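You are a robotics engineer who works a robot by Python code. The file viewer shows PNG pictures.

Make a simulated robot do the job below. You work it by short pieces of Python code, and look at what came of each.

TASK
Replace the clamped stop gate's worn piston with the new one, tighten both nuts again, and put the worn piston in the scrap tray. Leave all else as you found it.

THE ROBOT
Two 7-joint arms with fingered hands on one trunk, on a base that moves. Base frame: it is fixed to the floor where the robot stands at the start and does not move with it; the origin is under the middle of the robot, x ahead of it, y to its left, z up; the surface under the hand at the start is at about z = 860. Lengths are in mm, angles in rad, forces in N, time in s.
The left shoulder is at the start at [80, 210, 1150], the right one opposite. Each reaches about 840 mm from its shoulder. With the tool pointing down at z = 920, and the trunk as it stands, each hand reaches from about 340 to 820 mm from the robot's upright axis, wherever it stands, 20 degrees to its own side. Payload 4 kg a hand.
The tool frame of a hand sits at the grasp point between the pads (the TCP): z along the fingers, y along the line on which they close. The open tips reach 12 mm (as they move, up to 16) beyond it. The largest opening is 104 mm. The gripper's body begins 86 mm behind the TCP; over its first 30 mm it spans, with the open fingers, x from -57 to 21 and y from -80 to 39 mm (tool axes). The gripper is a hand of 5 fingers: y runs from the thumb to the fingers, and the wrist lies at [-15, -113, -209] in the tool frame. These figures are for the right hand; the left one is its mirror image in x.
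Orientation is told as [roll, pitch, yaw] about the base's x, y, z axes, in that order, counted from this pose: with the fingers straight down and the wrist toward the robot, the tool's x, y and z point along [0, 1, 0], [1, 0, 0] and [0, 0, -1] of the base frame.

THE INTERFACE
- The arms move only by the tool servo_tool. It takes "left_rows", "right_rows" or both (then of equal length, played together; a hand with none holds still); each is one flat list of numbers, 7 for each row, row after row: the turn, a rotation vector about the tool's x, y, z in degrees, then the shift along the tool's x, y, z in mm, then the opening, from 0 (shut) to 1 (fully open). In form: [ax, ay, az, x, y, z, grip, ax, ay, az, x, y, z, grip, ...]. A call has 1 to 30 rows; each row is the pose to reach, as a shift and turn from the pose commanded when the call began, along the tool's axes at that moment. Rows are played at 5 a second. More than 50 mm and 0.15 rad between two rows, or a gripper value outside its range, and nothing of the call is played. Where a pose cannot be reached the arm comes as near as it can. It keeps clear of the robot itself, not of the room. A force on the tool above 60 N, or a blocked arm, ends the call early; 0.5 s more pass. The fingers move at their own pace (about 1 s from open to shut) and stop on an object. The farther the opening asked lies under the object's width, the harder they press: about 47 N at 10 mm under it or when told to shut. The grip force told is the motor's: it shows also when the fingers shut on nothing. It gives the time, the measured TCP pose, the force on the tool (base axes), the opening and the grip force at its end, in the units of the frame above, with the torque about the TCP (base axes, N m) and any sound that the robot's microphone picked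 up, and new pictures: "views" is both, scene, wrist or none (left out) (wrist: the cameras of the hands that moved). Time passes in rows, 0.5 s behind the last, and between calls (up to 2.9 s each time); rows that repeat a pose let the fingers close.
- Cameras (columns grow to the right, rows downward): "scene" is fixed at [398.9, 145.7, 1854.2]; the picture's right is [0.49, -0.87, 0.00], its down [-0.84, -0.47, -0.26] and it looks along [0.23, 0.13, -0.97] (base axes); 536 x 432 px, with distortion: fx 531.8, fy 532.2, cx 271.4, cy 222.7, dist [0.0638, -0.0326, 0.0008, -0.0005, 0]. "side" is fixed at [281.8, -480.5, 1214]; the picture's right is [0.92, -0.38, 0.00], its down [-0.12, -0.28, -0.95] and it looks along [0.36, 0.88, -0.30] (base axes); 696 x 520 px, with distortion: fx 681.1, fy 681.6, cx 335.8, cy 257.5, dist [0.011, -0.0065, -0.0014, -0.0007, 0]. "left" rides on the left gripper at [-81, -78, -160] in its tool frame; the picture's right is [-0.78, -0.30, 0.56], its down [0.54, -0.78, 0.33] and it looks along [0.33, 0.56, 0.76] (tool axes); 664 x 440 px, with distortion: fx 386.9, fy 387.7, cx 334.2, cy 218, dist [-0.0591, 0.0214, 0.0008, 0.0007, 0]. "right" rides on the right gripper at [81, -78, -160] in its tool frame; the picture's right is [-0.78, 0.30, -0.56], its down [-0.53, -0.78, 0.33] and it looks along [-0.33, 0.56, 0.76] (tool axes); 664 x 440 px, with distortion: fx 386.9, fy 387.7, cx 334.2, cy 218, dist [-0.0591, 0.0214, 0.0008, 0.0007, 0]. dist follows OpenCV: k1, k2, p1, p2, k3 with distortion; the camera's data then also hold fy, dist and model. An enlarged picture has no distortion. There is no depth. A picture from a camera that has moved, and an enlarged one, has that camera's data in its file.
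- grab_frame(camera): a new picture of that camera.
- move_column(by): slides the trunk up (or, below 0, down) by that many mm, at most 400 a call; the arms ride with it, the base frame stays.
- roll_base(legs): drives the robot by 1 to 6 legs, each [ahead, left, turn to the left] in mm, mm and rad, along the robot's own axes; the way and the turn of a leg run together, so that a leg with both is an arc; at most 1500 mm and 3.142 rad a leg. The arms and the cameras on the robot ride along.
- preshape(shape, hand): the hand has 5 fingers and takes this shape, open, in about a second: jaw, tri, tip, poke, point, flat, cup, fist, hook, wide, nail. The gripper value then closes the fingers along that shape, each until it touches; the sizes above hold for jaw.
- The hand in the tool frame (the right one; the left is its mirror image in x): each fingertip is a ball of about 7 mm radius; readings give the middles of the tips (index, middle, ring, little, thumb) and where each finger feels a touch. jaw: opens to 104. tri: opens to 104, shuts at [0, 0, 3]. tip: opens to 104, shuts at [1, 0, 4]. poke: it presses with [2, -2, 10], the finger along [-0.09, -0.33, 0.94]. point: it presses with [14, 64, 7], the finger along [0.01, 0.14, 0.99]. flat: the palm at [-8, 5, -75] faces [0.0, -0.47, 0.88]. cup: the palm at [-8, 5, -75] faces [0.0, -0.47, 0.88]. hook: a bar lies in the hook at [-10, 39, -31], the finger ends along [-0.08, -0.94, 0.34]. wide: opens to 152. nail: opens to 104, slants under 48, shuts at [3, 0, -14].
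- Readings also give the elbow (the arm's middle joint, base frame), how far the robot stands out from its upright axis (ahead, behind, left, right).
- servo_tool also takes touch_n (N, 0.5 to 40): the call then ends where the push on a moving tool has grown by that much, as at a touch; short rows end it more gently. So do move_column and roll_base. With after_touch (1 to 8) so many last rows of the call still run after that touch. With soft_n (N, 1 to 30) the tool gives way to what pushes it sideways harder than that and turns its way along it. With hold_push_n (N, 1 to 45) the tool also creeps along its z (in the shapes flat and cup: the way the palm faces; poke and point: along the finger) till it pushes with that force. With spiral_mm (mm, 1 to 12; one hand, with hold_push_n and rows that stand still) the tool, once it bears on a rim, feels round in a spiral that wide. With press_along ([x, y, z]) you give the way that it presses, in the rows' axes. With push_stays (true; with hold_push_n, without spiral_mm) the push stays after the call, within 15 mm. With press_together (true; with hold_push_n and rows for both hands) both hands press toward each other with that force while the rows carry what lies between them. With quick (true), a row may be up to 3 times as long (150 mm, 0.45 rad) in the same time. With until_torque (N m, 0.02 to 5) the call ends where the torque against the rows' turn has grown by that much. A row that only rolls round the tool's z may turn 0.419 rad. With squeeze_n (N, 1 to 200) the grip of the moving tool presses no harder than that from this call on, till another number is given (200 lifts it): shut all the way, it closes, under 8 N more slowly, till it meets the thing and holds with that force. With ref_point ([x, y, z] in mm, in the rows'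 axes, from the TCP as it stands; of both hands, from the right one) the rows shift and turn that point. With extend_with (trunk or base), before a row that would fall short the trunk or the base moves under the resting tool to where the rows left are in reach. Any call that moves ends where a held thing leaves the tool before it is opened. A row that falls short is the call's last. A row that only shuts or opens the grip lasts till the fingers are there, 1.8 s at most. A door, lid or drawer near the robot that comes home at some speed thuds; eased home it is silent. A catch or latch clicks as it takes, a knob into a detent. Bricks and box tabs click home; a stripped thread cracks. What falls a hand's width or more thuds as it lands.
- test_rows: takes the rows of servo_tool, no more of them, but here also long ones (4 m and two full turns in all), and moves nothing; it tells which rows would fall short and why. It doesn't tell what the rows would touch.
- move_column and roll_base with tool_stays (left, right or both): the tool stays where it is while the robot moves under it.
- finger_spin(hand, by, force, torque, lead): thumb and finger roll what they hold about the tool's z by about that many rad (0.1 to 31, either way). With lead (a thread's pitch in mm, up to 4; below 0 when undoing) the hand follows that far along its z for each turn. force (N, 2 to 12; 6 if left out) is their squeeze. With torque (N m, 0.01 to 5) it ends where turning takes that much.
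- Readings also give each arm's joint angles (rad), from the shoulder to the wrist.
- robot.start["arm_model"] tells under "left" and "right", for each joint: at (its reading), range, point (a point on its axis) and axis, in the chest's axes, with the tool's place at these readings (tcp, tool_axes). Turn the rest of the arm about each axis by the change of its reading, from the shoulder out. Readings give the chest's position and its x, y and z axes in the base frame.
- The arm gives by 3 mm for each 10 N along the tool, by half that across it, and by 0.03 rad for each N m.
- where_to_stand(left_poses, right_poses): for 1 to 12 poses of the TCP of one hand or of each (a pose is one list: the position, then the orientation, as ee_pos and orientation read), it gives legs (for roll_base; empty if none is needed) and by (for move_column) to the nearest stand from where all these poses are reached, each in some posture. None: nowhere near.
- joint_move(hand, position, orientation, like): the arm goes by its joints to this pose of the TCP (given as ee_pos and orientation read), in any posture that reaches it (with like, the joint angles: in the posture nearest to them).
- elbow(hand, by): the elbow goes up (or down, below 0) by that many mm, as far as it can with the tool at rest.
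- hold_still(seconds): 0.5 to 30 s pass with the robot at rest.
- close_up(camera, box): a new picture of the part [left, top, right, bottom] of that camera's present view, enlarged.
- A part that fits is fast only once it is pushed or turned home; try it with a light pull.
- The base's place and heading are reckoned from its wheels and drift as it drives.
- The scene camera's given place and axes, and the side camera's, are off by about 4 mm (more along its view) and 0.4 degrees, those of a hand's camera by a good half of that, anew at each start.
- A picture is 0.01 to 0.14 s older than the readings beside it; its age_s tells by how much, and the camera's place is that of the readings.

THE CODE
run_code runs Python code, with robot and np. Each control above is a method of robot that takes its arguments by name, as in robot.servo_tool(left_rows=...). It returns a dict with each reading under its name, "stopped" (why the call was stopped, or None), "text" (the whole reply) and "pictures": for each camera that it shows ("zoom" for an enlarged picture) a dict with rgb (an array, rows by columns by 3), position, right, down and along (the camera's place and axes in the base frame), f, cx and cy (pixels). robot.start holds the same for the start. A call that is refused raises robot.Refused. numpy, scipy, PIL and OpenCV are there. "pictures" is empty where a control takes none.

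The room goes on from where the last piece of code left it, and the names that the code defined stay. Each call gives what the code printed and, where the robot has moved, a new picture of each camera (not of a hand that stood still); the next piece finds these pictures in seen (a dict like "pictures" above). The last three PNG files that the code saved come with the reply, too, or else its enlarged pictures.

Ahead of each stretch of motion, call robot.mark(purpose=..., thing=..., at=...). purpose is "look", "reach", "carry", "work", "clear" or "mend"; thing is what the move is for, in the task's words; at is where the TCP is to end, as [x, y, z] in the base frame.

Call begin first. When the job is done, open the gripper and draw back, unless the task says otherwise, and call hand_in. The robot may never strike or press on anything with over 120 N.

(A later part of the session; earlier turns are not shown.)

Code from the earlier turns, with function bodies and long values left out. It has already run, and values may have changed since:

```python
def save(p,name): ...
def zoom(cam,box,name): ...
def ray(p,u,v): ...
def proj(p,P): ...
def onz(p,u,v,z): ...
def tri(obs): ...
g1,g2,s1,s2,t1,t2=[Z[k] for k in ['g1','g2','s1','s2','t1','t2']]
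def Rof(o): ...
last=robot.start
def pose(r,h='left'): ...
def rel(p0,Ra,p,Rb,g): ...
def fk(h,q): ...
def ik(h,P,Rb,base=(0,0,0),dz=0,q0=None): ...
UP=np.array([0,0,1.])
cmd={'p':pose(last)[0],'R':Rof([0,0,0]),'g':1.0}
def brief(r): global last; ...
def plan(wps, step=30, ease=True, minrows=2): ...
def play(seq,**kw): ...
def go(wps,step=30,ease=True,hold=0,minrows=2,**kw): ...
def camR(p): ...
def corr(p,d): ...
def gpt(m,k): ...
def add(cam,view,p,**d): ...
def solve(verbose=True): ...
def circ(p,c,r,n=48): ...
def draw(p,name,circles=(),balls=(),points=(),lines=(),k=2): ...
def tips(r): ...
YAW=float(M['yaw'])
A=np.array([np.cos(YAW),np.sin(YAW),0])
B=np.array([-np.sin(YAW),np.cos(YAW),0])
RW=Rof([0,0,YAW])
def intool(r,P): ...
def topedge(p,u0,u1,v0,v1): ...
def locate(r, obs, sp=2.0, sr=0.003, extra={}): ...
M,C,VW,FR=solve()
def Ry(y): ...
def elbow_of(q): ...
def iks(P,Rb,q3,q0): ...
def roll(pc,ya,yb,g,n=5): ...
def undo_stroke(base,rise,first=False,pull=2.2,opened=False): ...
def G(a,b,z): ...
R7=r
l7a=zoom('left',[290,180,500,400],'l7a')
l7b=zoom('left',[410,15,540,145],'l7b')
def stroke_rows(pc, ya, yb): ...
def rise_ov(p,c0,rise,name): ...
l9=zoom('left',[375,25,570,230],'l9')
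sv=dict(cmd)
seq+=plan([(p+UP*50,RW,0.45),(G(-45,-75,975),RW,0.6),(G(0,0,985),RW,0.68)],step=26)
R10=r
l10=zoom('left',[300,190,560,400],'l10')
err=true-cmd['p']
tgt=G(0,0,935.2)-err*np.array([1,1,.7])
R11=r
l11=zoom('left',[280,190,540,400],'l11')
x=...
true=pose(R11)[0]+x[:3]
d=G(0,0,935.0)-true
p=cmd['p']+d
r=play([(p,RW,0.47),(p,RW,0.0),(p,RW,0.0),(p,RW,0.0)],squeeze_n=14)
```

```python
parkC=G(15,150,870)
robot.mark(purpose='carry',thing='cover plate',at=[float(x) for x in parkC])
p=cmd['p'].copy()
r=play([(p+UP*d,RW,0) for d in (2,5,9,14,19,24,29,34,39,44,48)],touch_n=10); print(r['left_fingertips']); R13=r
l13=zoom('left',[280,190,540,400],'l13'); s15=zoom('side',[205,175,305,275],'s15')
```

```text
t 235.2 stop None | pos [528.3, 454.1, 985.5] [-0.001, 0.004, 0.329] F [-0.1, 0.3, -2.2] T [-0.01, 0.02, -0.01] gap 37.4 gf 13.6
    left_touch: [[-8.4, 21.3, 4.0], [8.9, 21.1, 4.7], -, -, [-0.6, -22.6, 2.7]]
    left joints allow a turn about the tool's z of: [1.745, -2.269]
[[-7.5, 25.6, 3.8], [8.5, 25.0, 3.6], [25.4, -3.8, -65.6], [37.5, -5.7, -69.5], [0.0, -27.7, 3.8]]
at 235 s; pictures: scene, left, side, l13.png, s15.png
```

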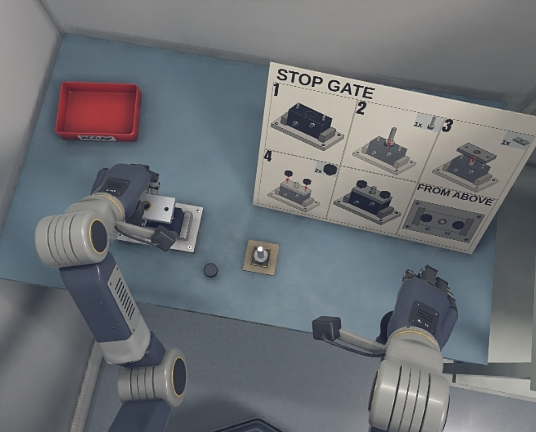

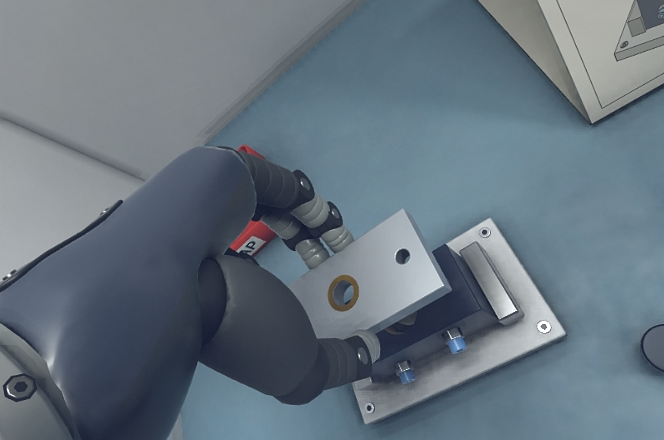

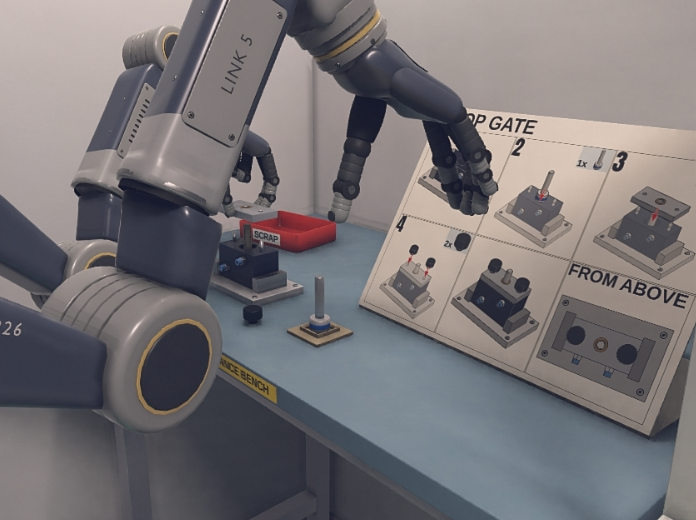

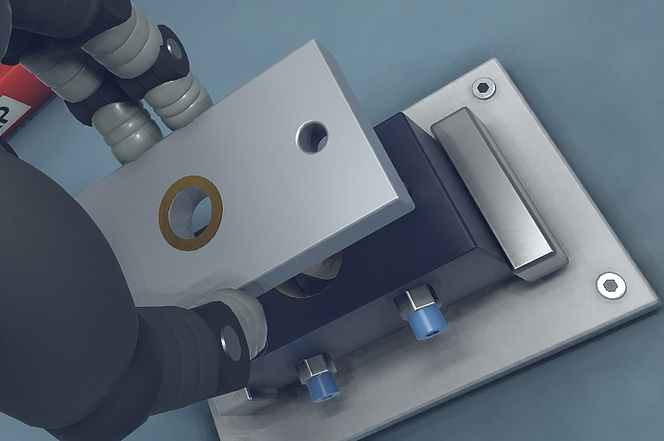

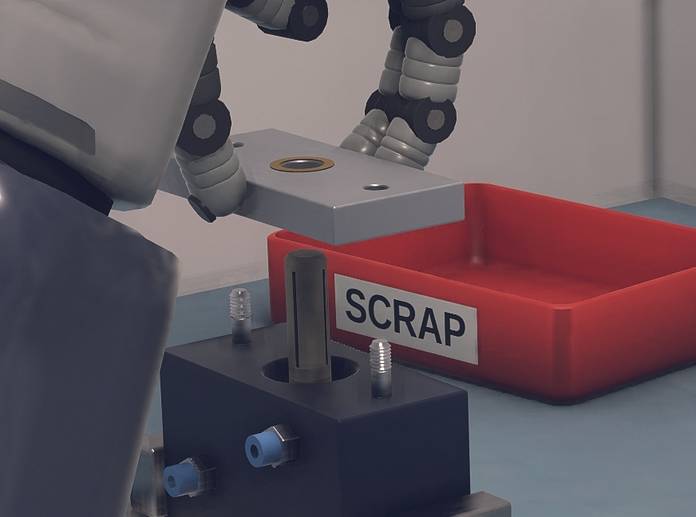

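```python
r=go([(G(4,55,984),RW,0),(G(11,120,965),RW,0),(G(15,147,915),RW,0),(parkC+UP*11,RW,0)],step=20)
p=cmd['p'].copy()
r=play([(p-UP*d,RW,0) for d in (2.5,4.5,6,7.5,9,10.2,11.4,12.6,13.8)],touch_n=4.0); print(r['left_fingertips']); R14=r
l14=zoom('left',[280,190,540,400],'l14')
```

```text
t 238.4 stop None | pos [493.4, 597.5, 879.8] [-0.001, 0.004, 0.329] F [-0.9, 0.2, -0.7] T [0.02, 0.03, -0.01] gap 37.4 gf 14.0
    left_touch: [[-9.3, 20.6, 3.7], [8.4, 20.9, 3.2], -, -, [-0.6, -23.2, 3.0]]
    left joints allow a turn about the tool's z of: [1.047, -2.269]
t 240.5 stop stopped in row 8 (left hand): the force on the tool changed by as much as was asked; the commanded pose now lies on the row's line, as far along as the tool got | pos [492.5, 597.9, 871.2] [0.0, -0.001, 0.33] F [-0.4, 0.5, 0.6] T [0.0, 0.02, 0.02] gap 38.0 gf 13.9
    left_touch: [[-8.9, 21.3, 3.2], [8.8, 21.0, 4.6], -, -, [0.1, -23.5, 3.1]]
    left joints allow a turn about the tool's z of: [1.047, -2.269]
    stopped in row 8 (left hand): the force on the tool changed by as much as was asked; the commanded pose now lies on the row's line, as far along as the tool got
[[-8.2, 25.6, 4.2], [8.5, 25.0, 3.6], [25.4, -3.8, -65.6], [37.5, -5.7, -69.5], [0.0, -27.7, 3.8]]
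at 240 s; pictures: scene, left, side, l14.png
```

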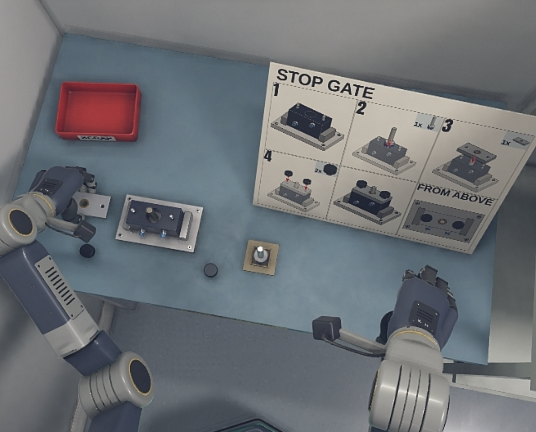

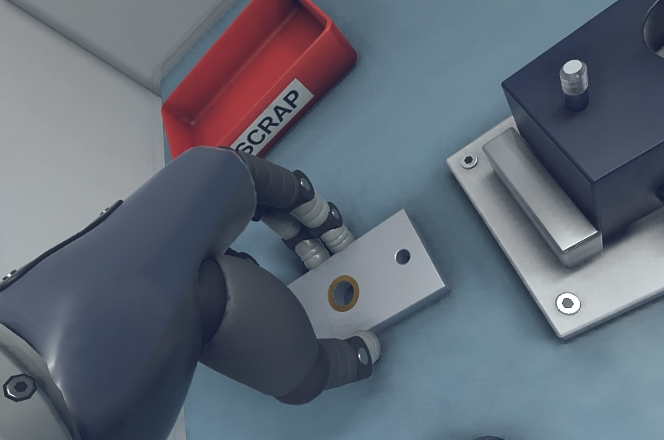

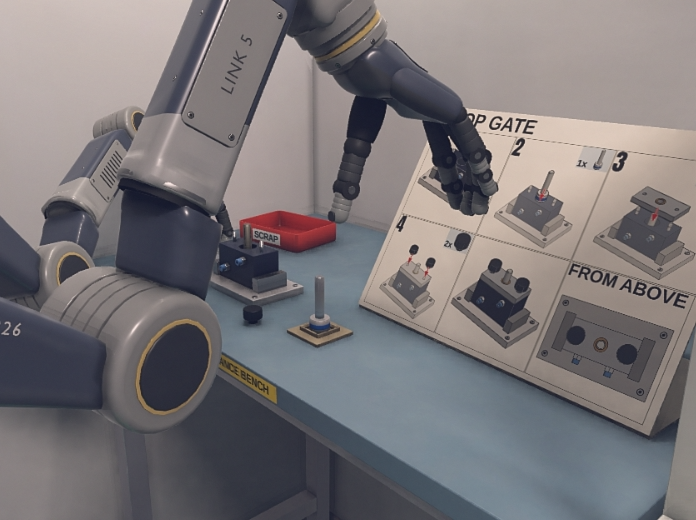

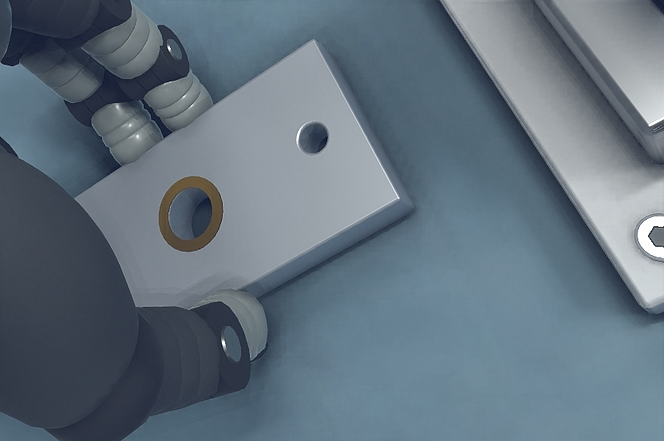

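```python
cmd['p']=np.array([p[0],p[1],872.3]); parkC_cmd=cmd['p'].copy(); p=cmd['p'].copy()
LEAN=-0.14
RL=Rof([0,LEAN,YAW]); RT=Rof([0,LEAN,0.66])
for P in ([648,655,928],[648,655,985]): print(robot.test_rows(left_rows=rel(cmd['p'],cmd['R'],P,RT,0))['text'][:120], ik('left',P,RT))
robot.mark(purpose='clear',thing='cover plate',at=[float(x) for x in p+UP*25])
r=play([(p,RW,0.46),(p+UP*1,RW,0.54),(p+UP*8,RW,0.56),(p+UP*22,RW,0.56)]); R15=r
l15=zoom('left',[280,190,540,400],'l15')
grab=G(0,0,951.5)+np.array([0.3,0.9,1.0])-A*1.0
robot.mark(purpose='reach',thing='worn piston',at=[float(x) for x in grab])
r=go([(G(12,130,950),Rof([0,-.04,YAW]),0.45),(G(4,55,990),Rof([0,-.1,YAW]),0.36),(grab+UP*27,RL,0.32),(grab,RL,0.30)],step=20); print(r['left_fingertips']); R16=r
l16=zoom('left',[280,190,540,400],'l16'); s16=zoom('side',[205,195,295,270],'s16')
```

```text
every row is in reach
left fingertips at the last pose, as now bent (base frame): [[672.0, 663.0, 927.0], [662.0, 677.0, (array([ 0.81,  1.36, -0.63,  0.39,  0.55, -0.89,  0.1 ]), 0.0)
every row is in reach
left fingertips at the last pose, as now bent (base frame): [[672.0, 663.0, 984.0], [662.0, 677.0, (array([ 0.81,  1.45, -0.63,  0.39,  0.57, -0.99,  0.1 ]), 0.0)
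t 242.6 stop None | pos [492.1, 597.8, 892.7] [0.0, -0.001, 0.33] F [0.3, 0.3, 0.0] T [-0.01, 0.0, -0.01] gap 58.4 gf 0.0
    left joints allow a turn about the tool's z of: [1.222, -2.269]
t 246.3 stop None | pos [524.7, 449.5, 952.1] [0.003, -0.141, 0.329] F [-0.1, 0.2, -0.3] T [0.02, -0.02, 0.0] gap 32.3 gf 0.1
    left joints allow a turn about the tool's z of: [2.443, -2.967]
[[-9.0, 21.9, 3.6], [8.9, 22.6, 3.7], [24.9, -6.8, -55.1], [36.3, -6.9, -62.2], [-0.3, -24.1, 2.8]]
at 246 s; pictures: scene, left, side, l15.png, l16.png, s16.png
```

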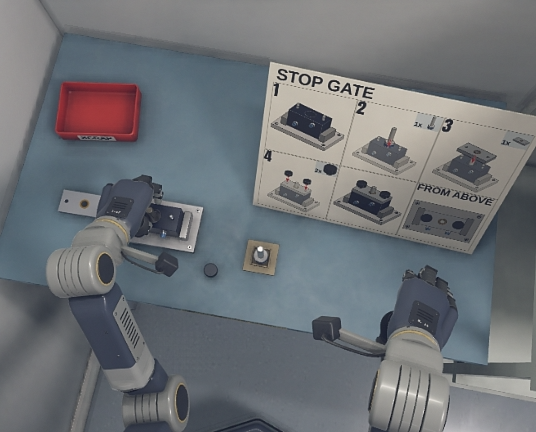

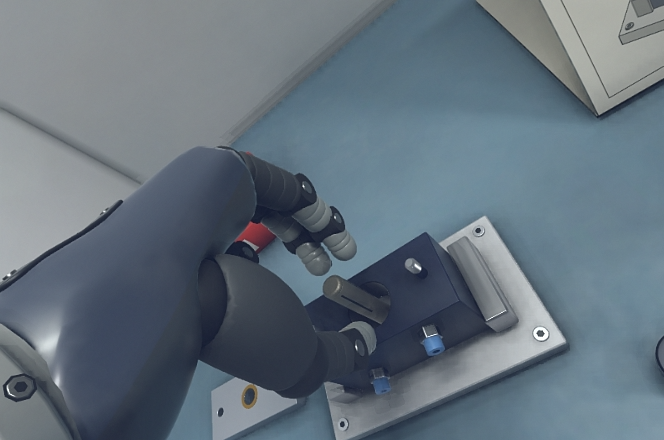

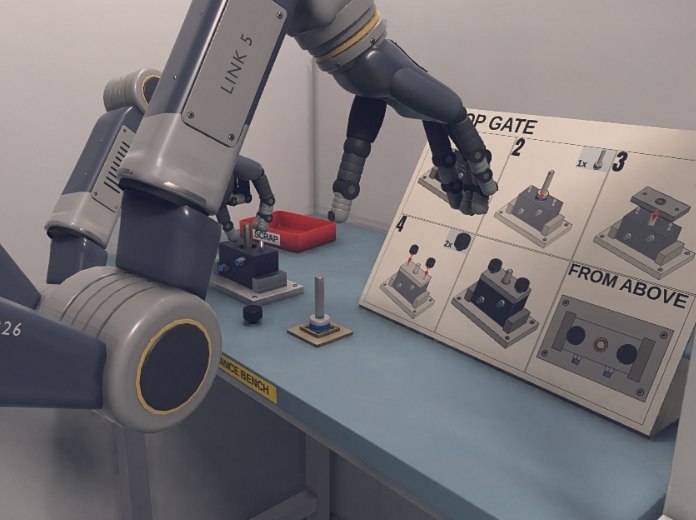

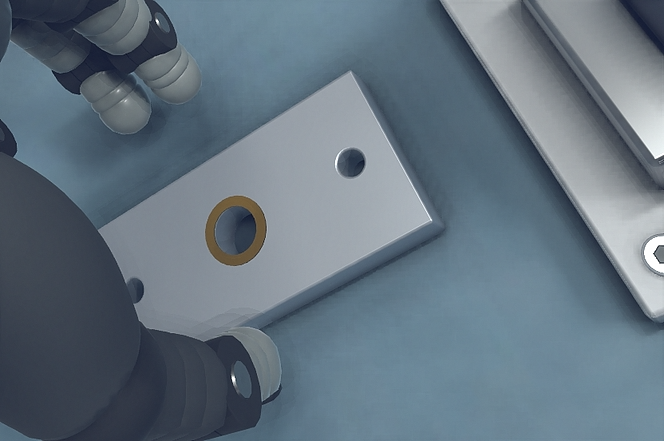

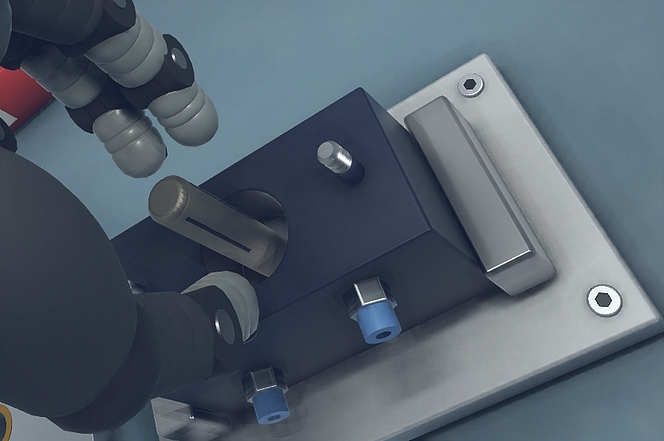

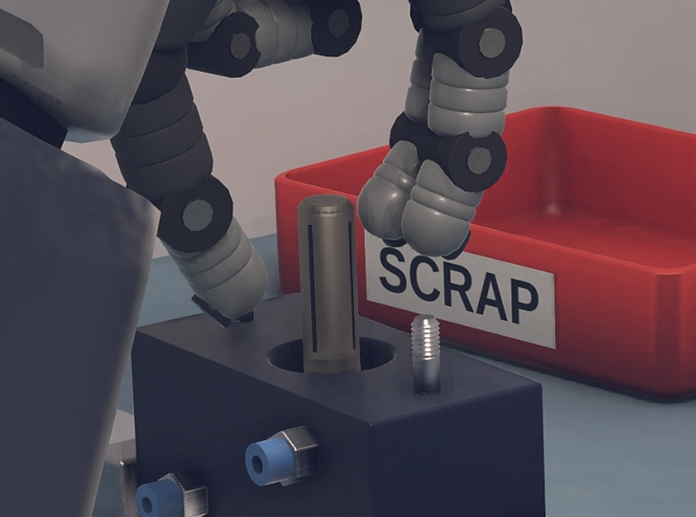

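```python
x,cf=locate(R16,[(l16,'screwFR',604,300),(l16,'screwBR',470,84),(l16,'rod',167,199),(l16,'bFR',432,227),(l16,'bBR',360,87)],extra={'bFR':gpt(M,'covFR')-10*UP,'bBR':gpt(M,'covBR')-10*UP})
true=pose(R16)[0]+x[:3]; d=G(-1.3,0,950.0)-true; print('to go',d)
p=cmd['p']+d
r=play([(p,RL,0.2),(p,RL,0.0),(p,RL,0.0),(p,RL,0.0)],squeeze_n=10); print(r['left_fingertips']); R17=r
l17=zoom('left',[280,190,540,400],'l17'); s17=zoom('side',[205,195,295,270],'s17')
```

```text
res [ 0.3  0.1  0.5  0.8  0.  -0.5 -0.8  0.5  0.2 -0.9] shift [-1.19 -0.43  1.04] rot [-0.0004  0.0023 -0.0022] tcp [523.5 449.1 953.1]
to go [ 2.60639958  2.59159141 -3.14406787]
t 248.9 stop None | pos [527.7, 454.0, 948.3] [0.003, -0.139, 0.329] F [0.1, -0.1, 0.1] T [-0.02, 0.02, 0.02] gap 0.5 gf 7.3
    left_mean force: [-0.72, -0.01, 0.44]
    left_touch: [[-5.5, 5.3, 3.9], [4.1, 3.6, 3.4], -, -, [-1.2, -5.1, 3.3]]
    right_mean force: [0.13, 0.06, 0.02]
    left joints allow a turn about the tool's z of: [2.443, -2.967]
[[-9.2, 7.7, 4.5], [7.6, 7.4, 3.6], [25.2, -7.3, -62.4], [36.0, -7.0, -67.3], [-0.5, -9.9, 3.1]]
at 249 s; pictures: scene, left, side, l17.png, s17.png
```

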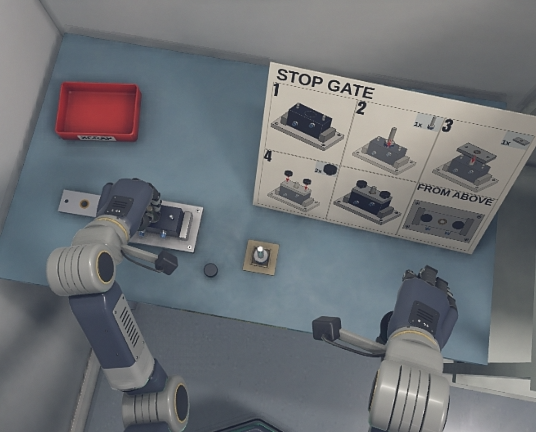

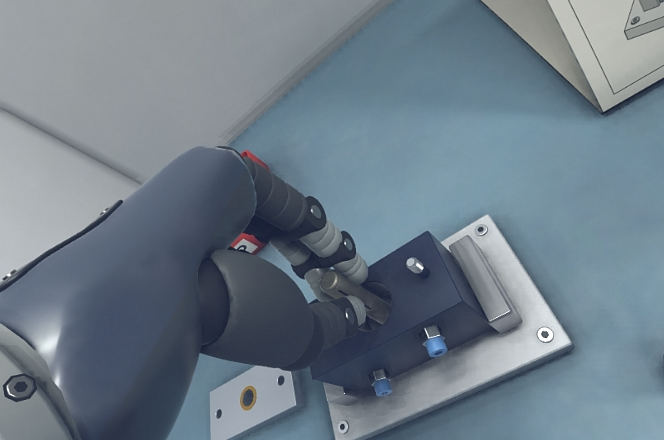

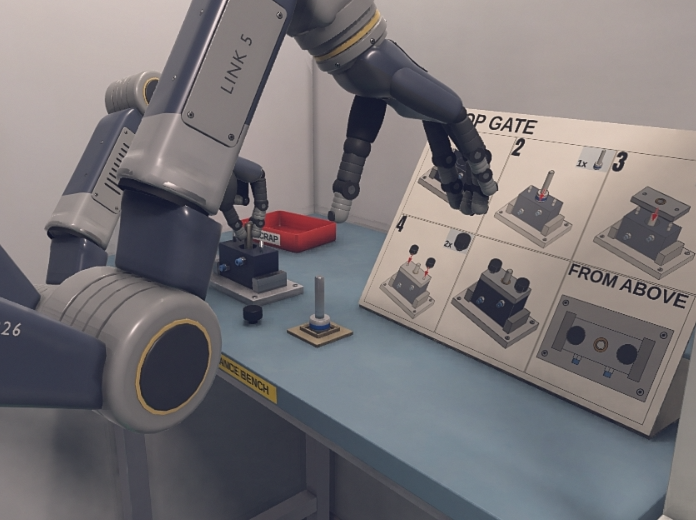

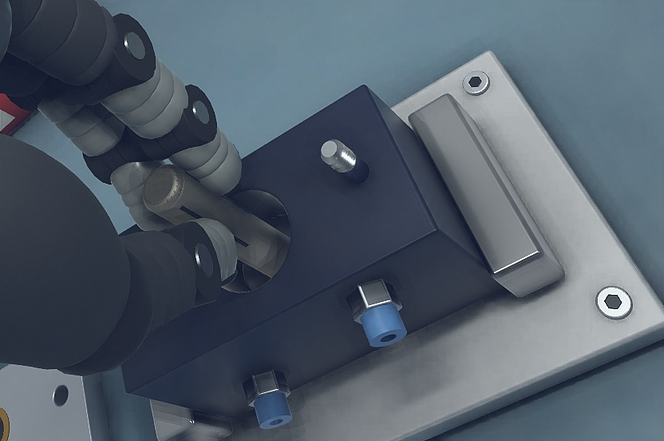

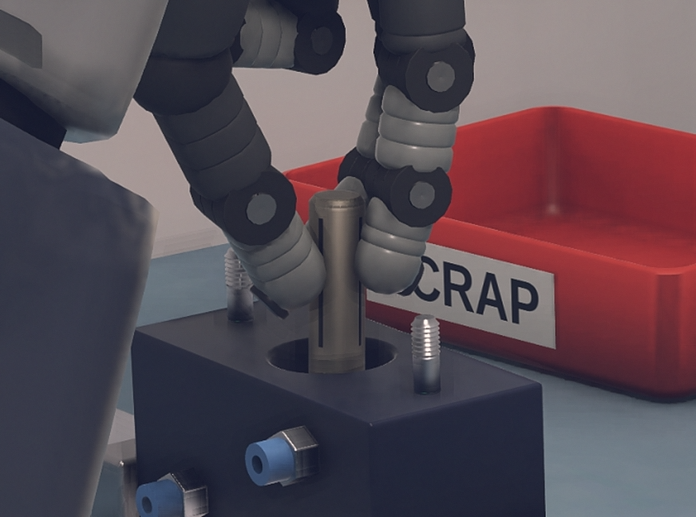

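```python
trayP=np.array([648.,655.,925.5])
robot.mark(purpose='carry',thing='worn piston',at=[float(x) for x in trayP])
p=cmd['p']-np.array([0.92,-0.38,0])*1.2
r=play([(p+UP*d,RL,0) for d in (2,6,11,16,21,26,31,36,41,46,51,56,61,66)],touch_n=8); print(r['left_fingertips']); R18=r
l18=zoom('left',[280,190,540,400],'l18'); s18=zoom('side',[195,160,305,270],'s18')
```

```text
t 252.1 stop None | pos [527.9, 454.4, 1015.2] [0.003, -0.141, 0.329] F [-0.3, 0.1, -0.9] T [-0.03, -0.02, 0.0] gap 0.9 gf 9.7
    left_touch: [[-4.7, 6.4, 3.8], [4.4, 4.3, 1.5], -, -, [-1.6, -2.4, 3.7]]
    left joints allow a turn about the tool's z of: [2.094, -2.618]
[[-8.7, 8.7, 4.9], [10.0, 4.2, 3.9], [25.6, -4.9, -65.9], [37.4, -6.6, -69.8], [0.2, -9.2, 1.9]]
at 252 s; pictures: scene, left, side, l18.png, s18.png
```

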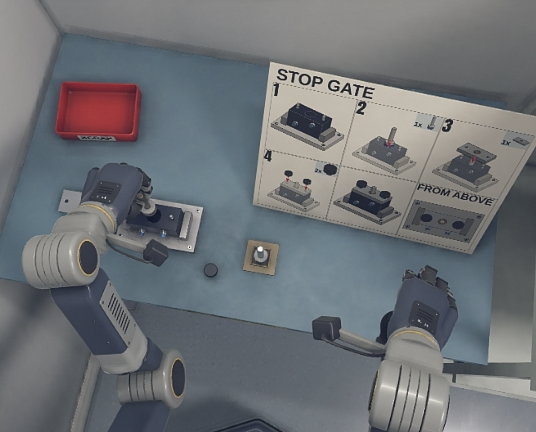

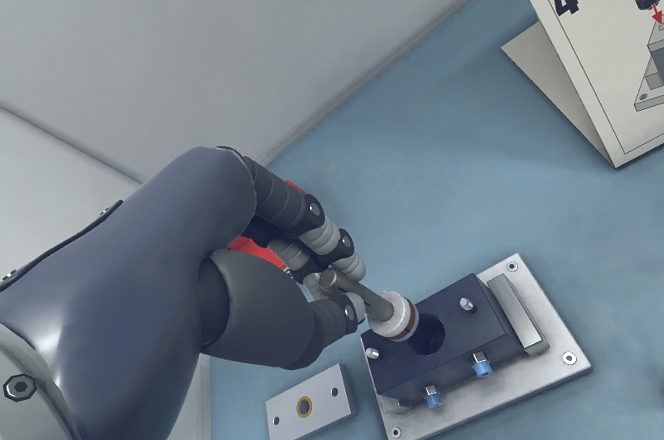

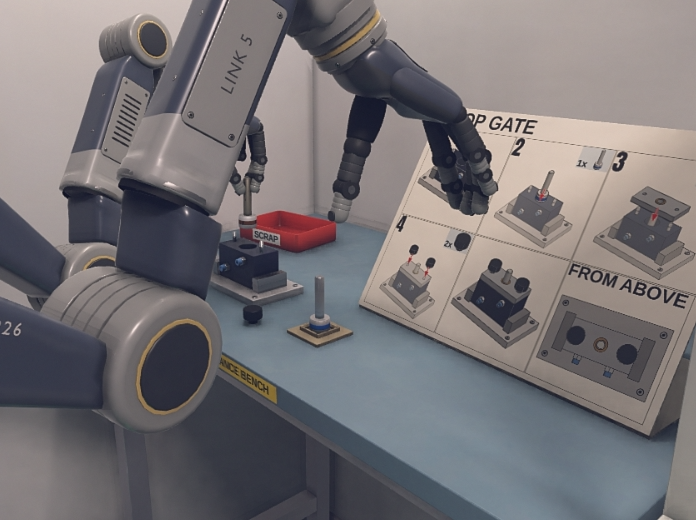

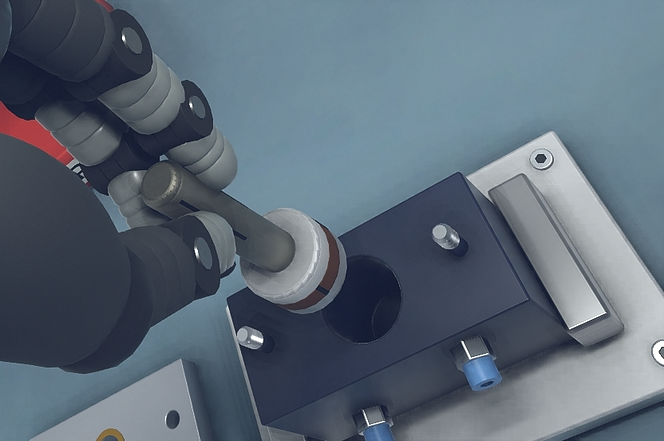

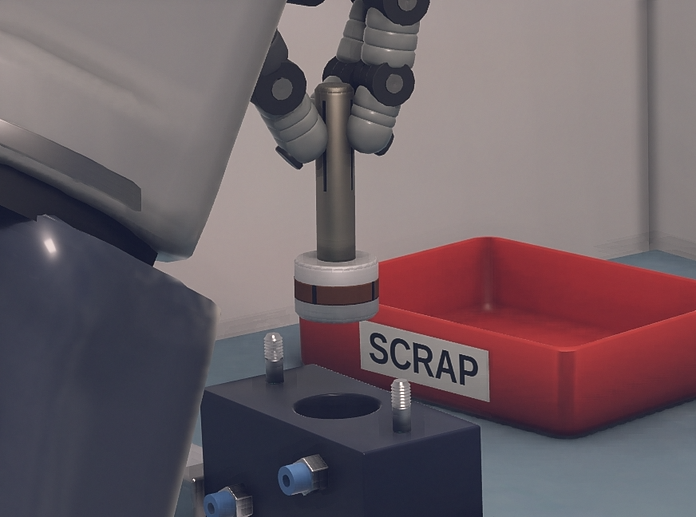

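```python
lb=zoom('left',[395,295,465,370],'lb')
p=cmd['p'].copy()
mid=(p+trayP)/2
r=go([(np.array([mid[0],mid[1],1008]),Rof([0,LEAN,0.5]),0),(np.array([trayP[0]-8,trayP[1]-13,985]),Rof([0,LEAN,0.64]),0),(trayP+UP*10,RT,0)],step=20); print(r['left_fingertips'],r['left_joint angles']); R19=r
l19=zoom('left',[260,190,520,400],'l19'); s19=zoom('side',[235,150,345,260],'s19')
```

```text
t 256.3 stop None | pos [648.6, 655.1, 934.4] [-0.002, -0.137, 0.657] F [-0.2, 0.4, -1.8] T [0.02, 0.0, 0.0] gap 1.8 gf 9.9
    left_touch: [[-6.7, 5.9, 4.4], [4.7, 4.0, 1.3], -, -, [0.2, -1.6, 2.7]]
    left joints allow a turn about the tool's z of: [0.349, -0.698]
[[-11.0, 7.7, 5.3], [9.5, 1.5, 1.3], [25.6, -4.9, -65.9], [37.4, -6.6, -69.8], [0.8, -6.8, 1.3]] [0.644, 1.323, 0.234, 0.436, -0.155, -0.963, -0.103]
at 256 s; pictures: scene, left, side, lb.png, l19.png, s19.png
```

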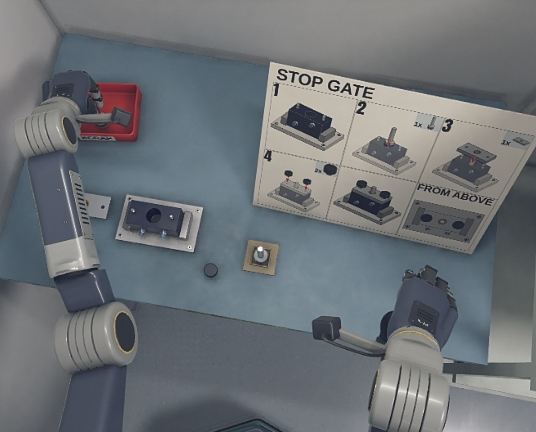

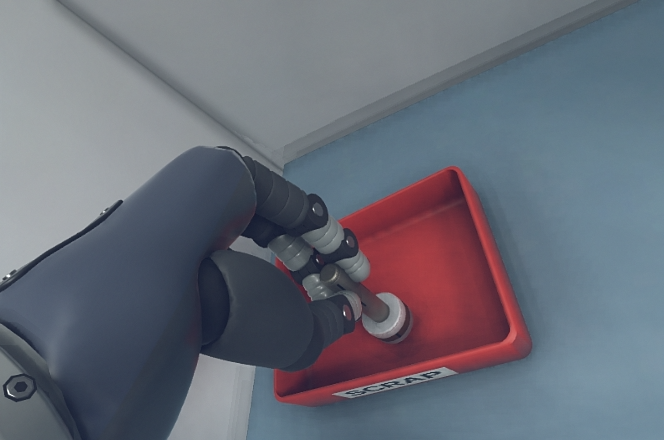

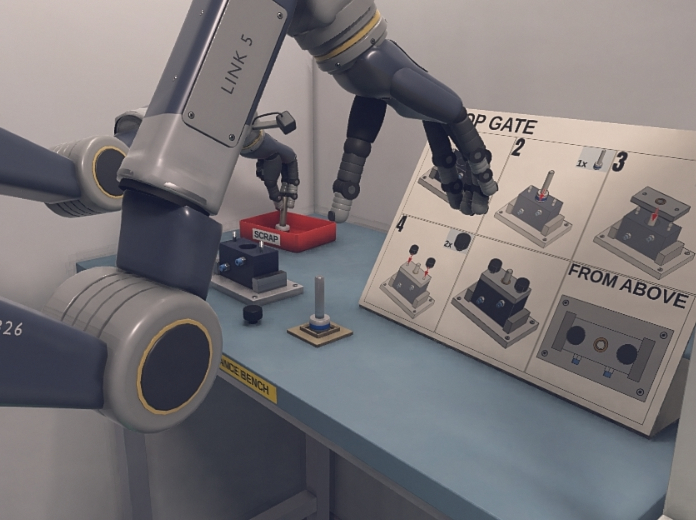

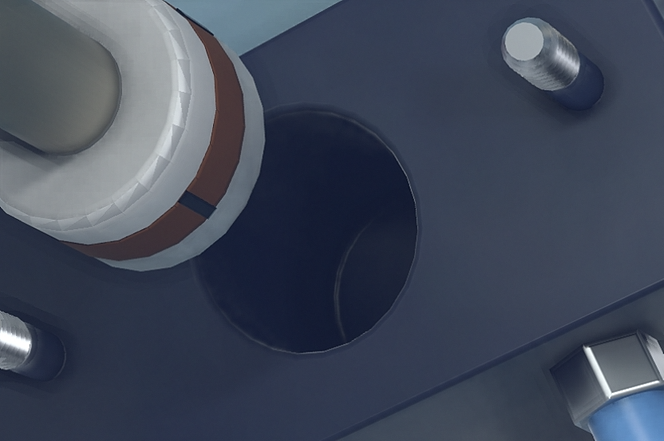

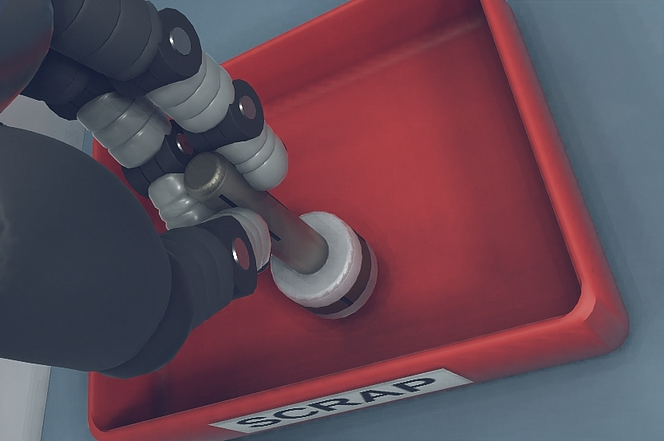

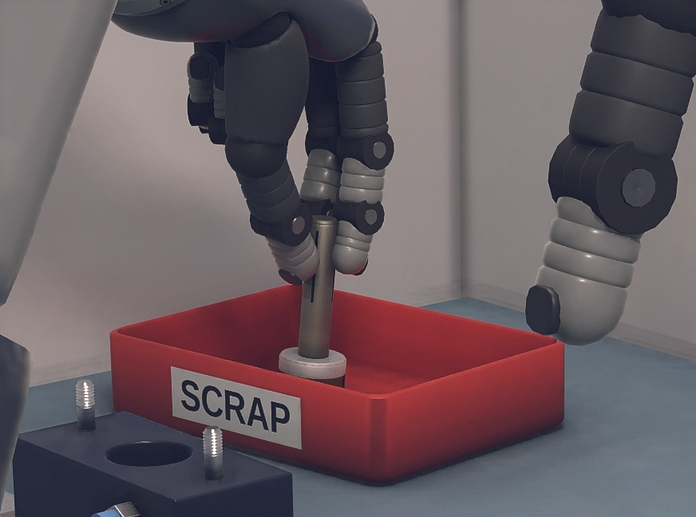

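```python
p=cmd['p'].copy()
r=play([(p-UP*d,RT,0) for d in (2.5,5,7,8.5,10,11.5,13,14.5,16)],touch_n=2.5); print(r['left_fingertips'])
s20=zoom('side',[235,150,345,260],'s20'); zoom('left',[260,190,520,400],'l20')
```

```text
t 258.2 stop stopped in row 7 (left hand): the force on the tool changed by as much as was asked; the commanded pose now lies on the row's line, as far along as the tool got | pos [647.9, 655.3, 925.8] [0.0, -0.137, 0.657] F [-0.8, 0.0, 1.0] T [0.02, 0.0, 0.0] gap 2.0 gf 9.4
    left_touch: [[-7.5, 6.2, 4.7], [3.9, 3.8, 1.9], -, -, [-0.4, -1.7, 3.3]]
    left joints allow a turn about the tool's z of: [0.349, -0.698]
    stopped in row 7 (left hand): the force on the tool changed by as much as was asked; the commanded pose now lies on the row's line, as far along as the tool got
[[-11.0, 7.7, 5.3], [9.5, 1.5, 1.3], [25.6, -4.9, -65.9], [37.4, -6.6, -69.8], [0.8, -6.8, 1.3]]
at 258 s; pictures: scene, left, side, s20.png, l20.png
```

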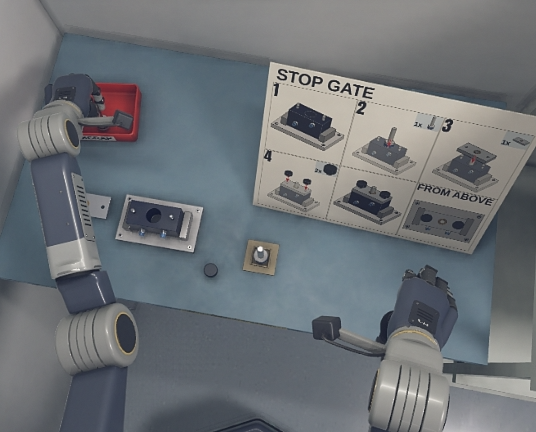

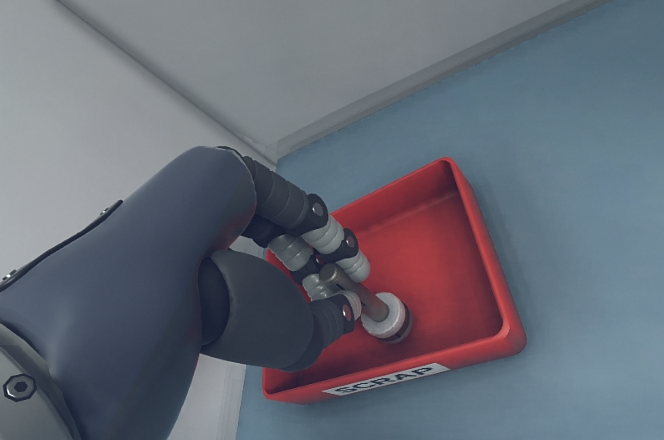

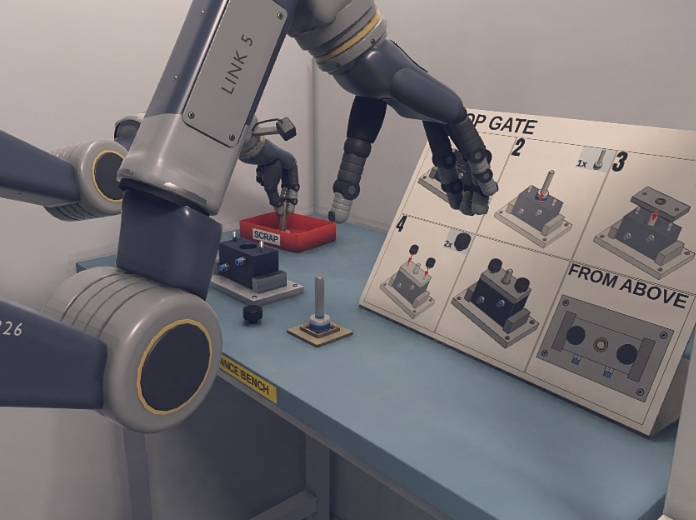

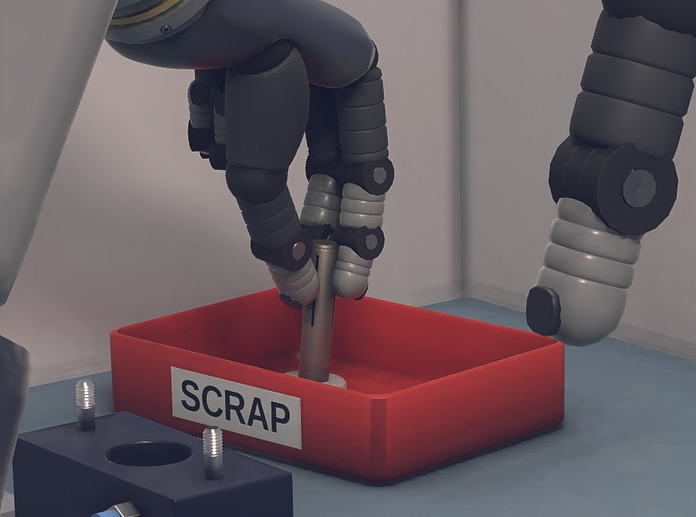

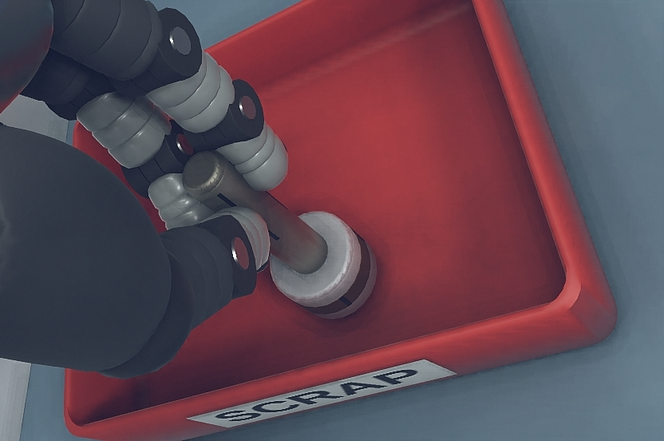

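```python
cmd['p']=np.array([p[0],p[1],926.2]); p=cmd['p'].copy()
robot.mark(purpose='clear',thing='worn piston',at=[float(x) for x in p+UP*50])
r=play([(p,RT,0.2),(p,RT,0.38),(p+UP*5,RT,0.42),(p+UP*16,RT,0.42),(p+UP*32,RT,0.42),(p+UP*45-A*3-B*3,RT,0.42),(p+UP*52-A*8-B*10,RT,0.42)])
s21=zoom('side',[235,150,345,260],'s21')
x7,cf7=locate(R7,[(l7a,'screwFR',471,181),(l7a,'screwBR',273,169),(l7a,'covFR',337,200),(l7a,'nutR',217,224)])
print(tri([(cf7(l7b),215,52),(corr(l9,C['left']),181,52),(corr(s2,C['side']),345,89),(corr(t1,C['scene']),252,160)]))
print(tri([(corr(l9,C['left']),181,52),(corr(s2,C['side']),345,89)]), onz(corr(l9,C['left']),181,52,937.6))
q=corr(s2,C['side']); nt=np.array([563.3,253.1,937.6])
draw(q,'ov',circles=[(nt,4.5),(nt-UP*2,6),(nt-UP*54,12.7),(nt-UP*72.4,12.7)])
```

```text
t 261.6 stop None | pos [642.6, 642.5, 977.8] [-0.001, -0.136, 0.657] F [0.0, 0.0, -0.1] T [-0.01, 0.0, -0.01] gap 44.6 gf 0.0
    left joints allow a turn about the tool's z of: [0.524, -0.698]
res [ 0.8 -0.3 -0.6  0.6 -0.3  1.3  0.2 -1.5] shift [-1.22 -2.02  0.25] rot [ 0.001   0.0006 -0.0002] tcp [538.2 416.1 952.2]
(array([563.4, 253.2, 937.6]), [0.2, 0.2, 0.0, 0.2])
(array([563.4, 253. , 937.7]), [0.1, 0.1]) [563.63570755 253.10031541 937.6       ]
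at 262 s; pictures: scene, left, side, s21.png, ov.png
```

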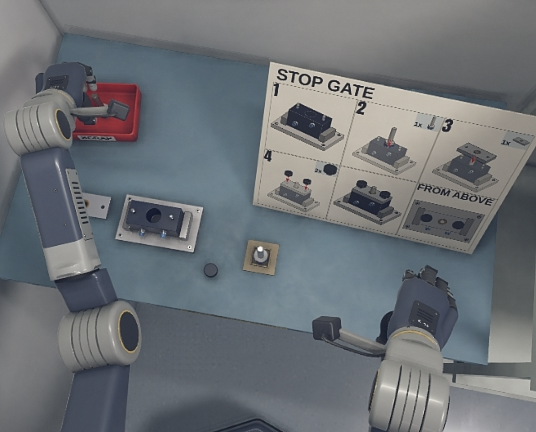

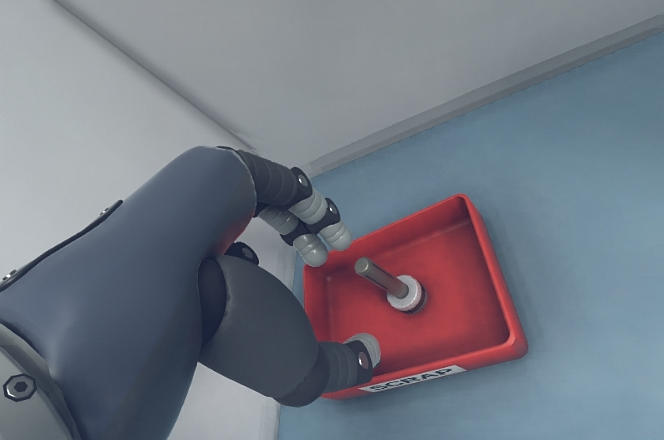

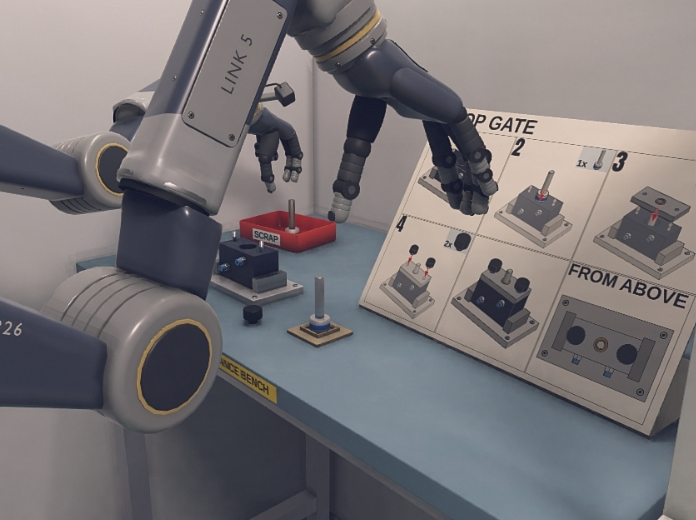

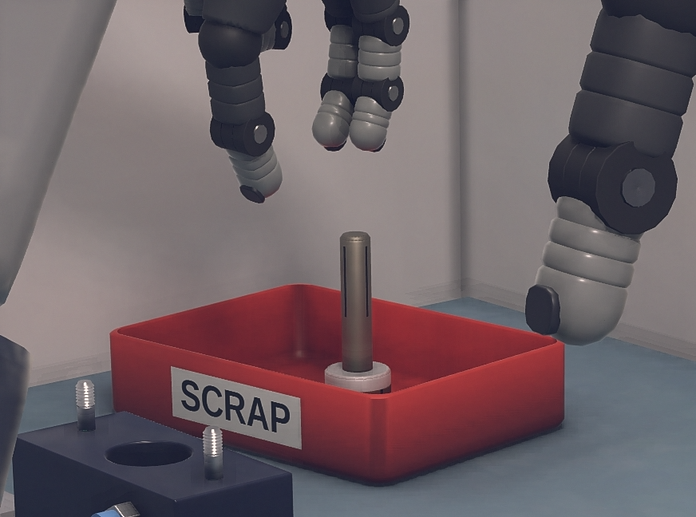

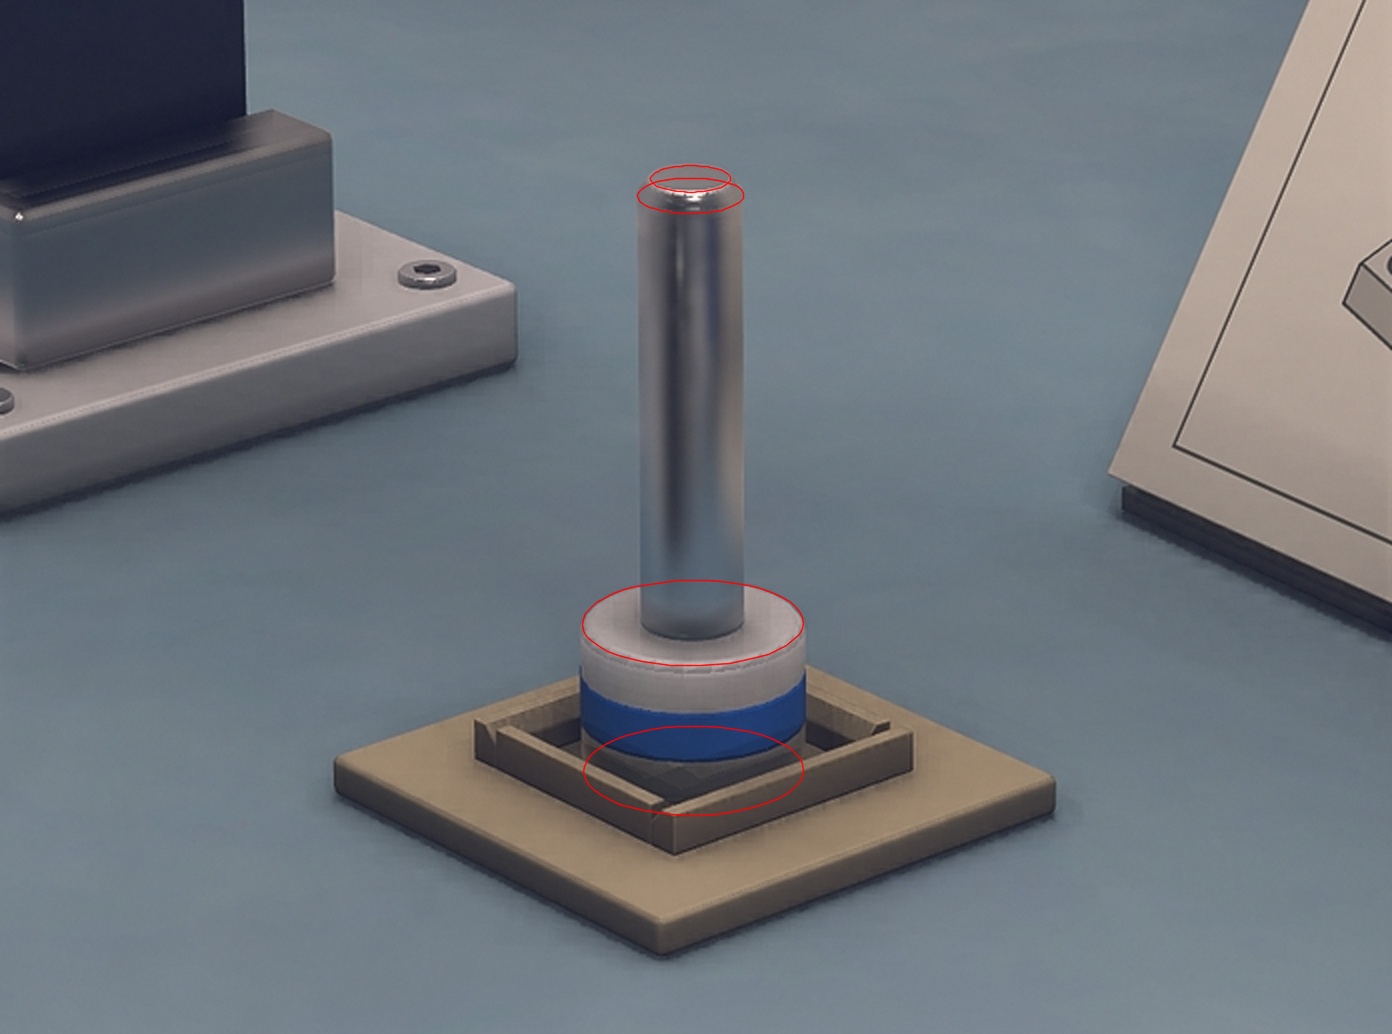

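```python
nt=np.array([563.4,253.1,937.6])
gN=nt-UP*9+np.array([0.3,0.3,0.8])
robot.mark(purpose='reach',thing='new piston',at=[float(x) for x in gN])
r=robot.preshape(shape='tip',hand='left'); brief(r); cmd['g']=1.0
r=go([(np.array([585,520,992.]),Rof([0,-.06,0.5]),0.7),(np.array([556,340,985.]),RW,0.45),(gN+UP*38+B*8,RW,0.33),(gN+UP*18,RW,0.3),(gN,RW,0.28)],step=30); print(r['left_fingertips'],r['left_joint angles']); R22=r
l22=zoom('left',[290,230,470,380],'l22'); s22=zoom('side',[270,245,370,355],'s22')
```

```text
t 262.4 stop None | pos [642.6, 642.5, 978.0] [-0.003, -0.138, 0.658] F [0.1, 1.1, 0.6] T [0.02, -0.02, -0.01] gap 95.0 gf 0.0
t 267.5 stop None | pos [564.4, 252.7, 928.0] [0.002, 0.004, 0.331] F [-0.8, -0.4, -0.5] T [0.0, -0.02, -0.02] gap 29.6 gf 0.1
    left joints allow a turn about the tool's z of: [2.618, -2.269]
[[0.6, 21.8, 4.0], [8.5, -4.1, -47.4], [25.5, -7.6, -55.5], [35.9, -8.4, -61.5], [-0.1, -21.4, 3.3]] [0.012, 0.7, 0.052, 1.684, -0.197, -1.751, 0.168]
at 267 s; pictures: scene, left, side, l22.png, s22.png
```

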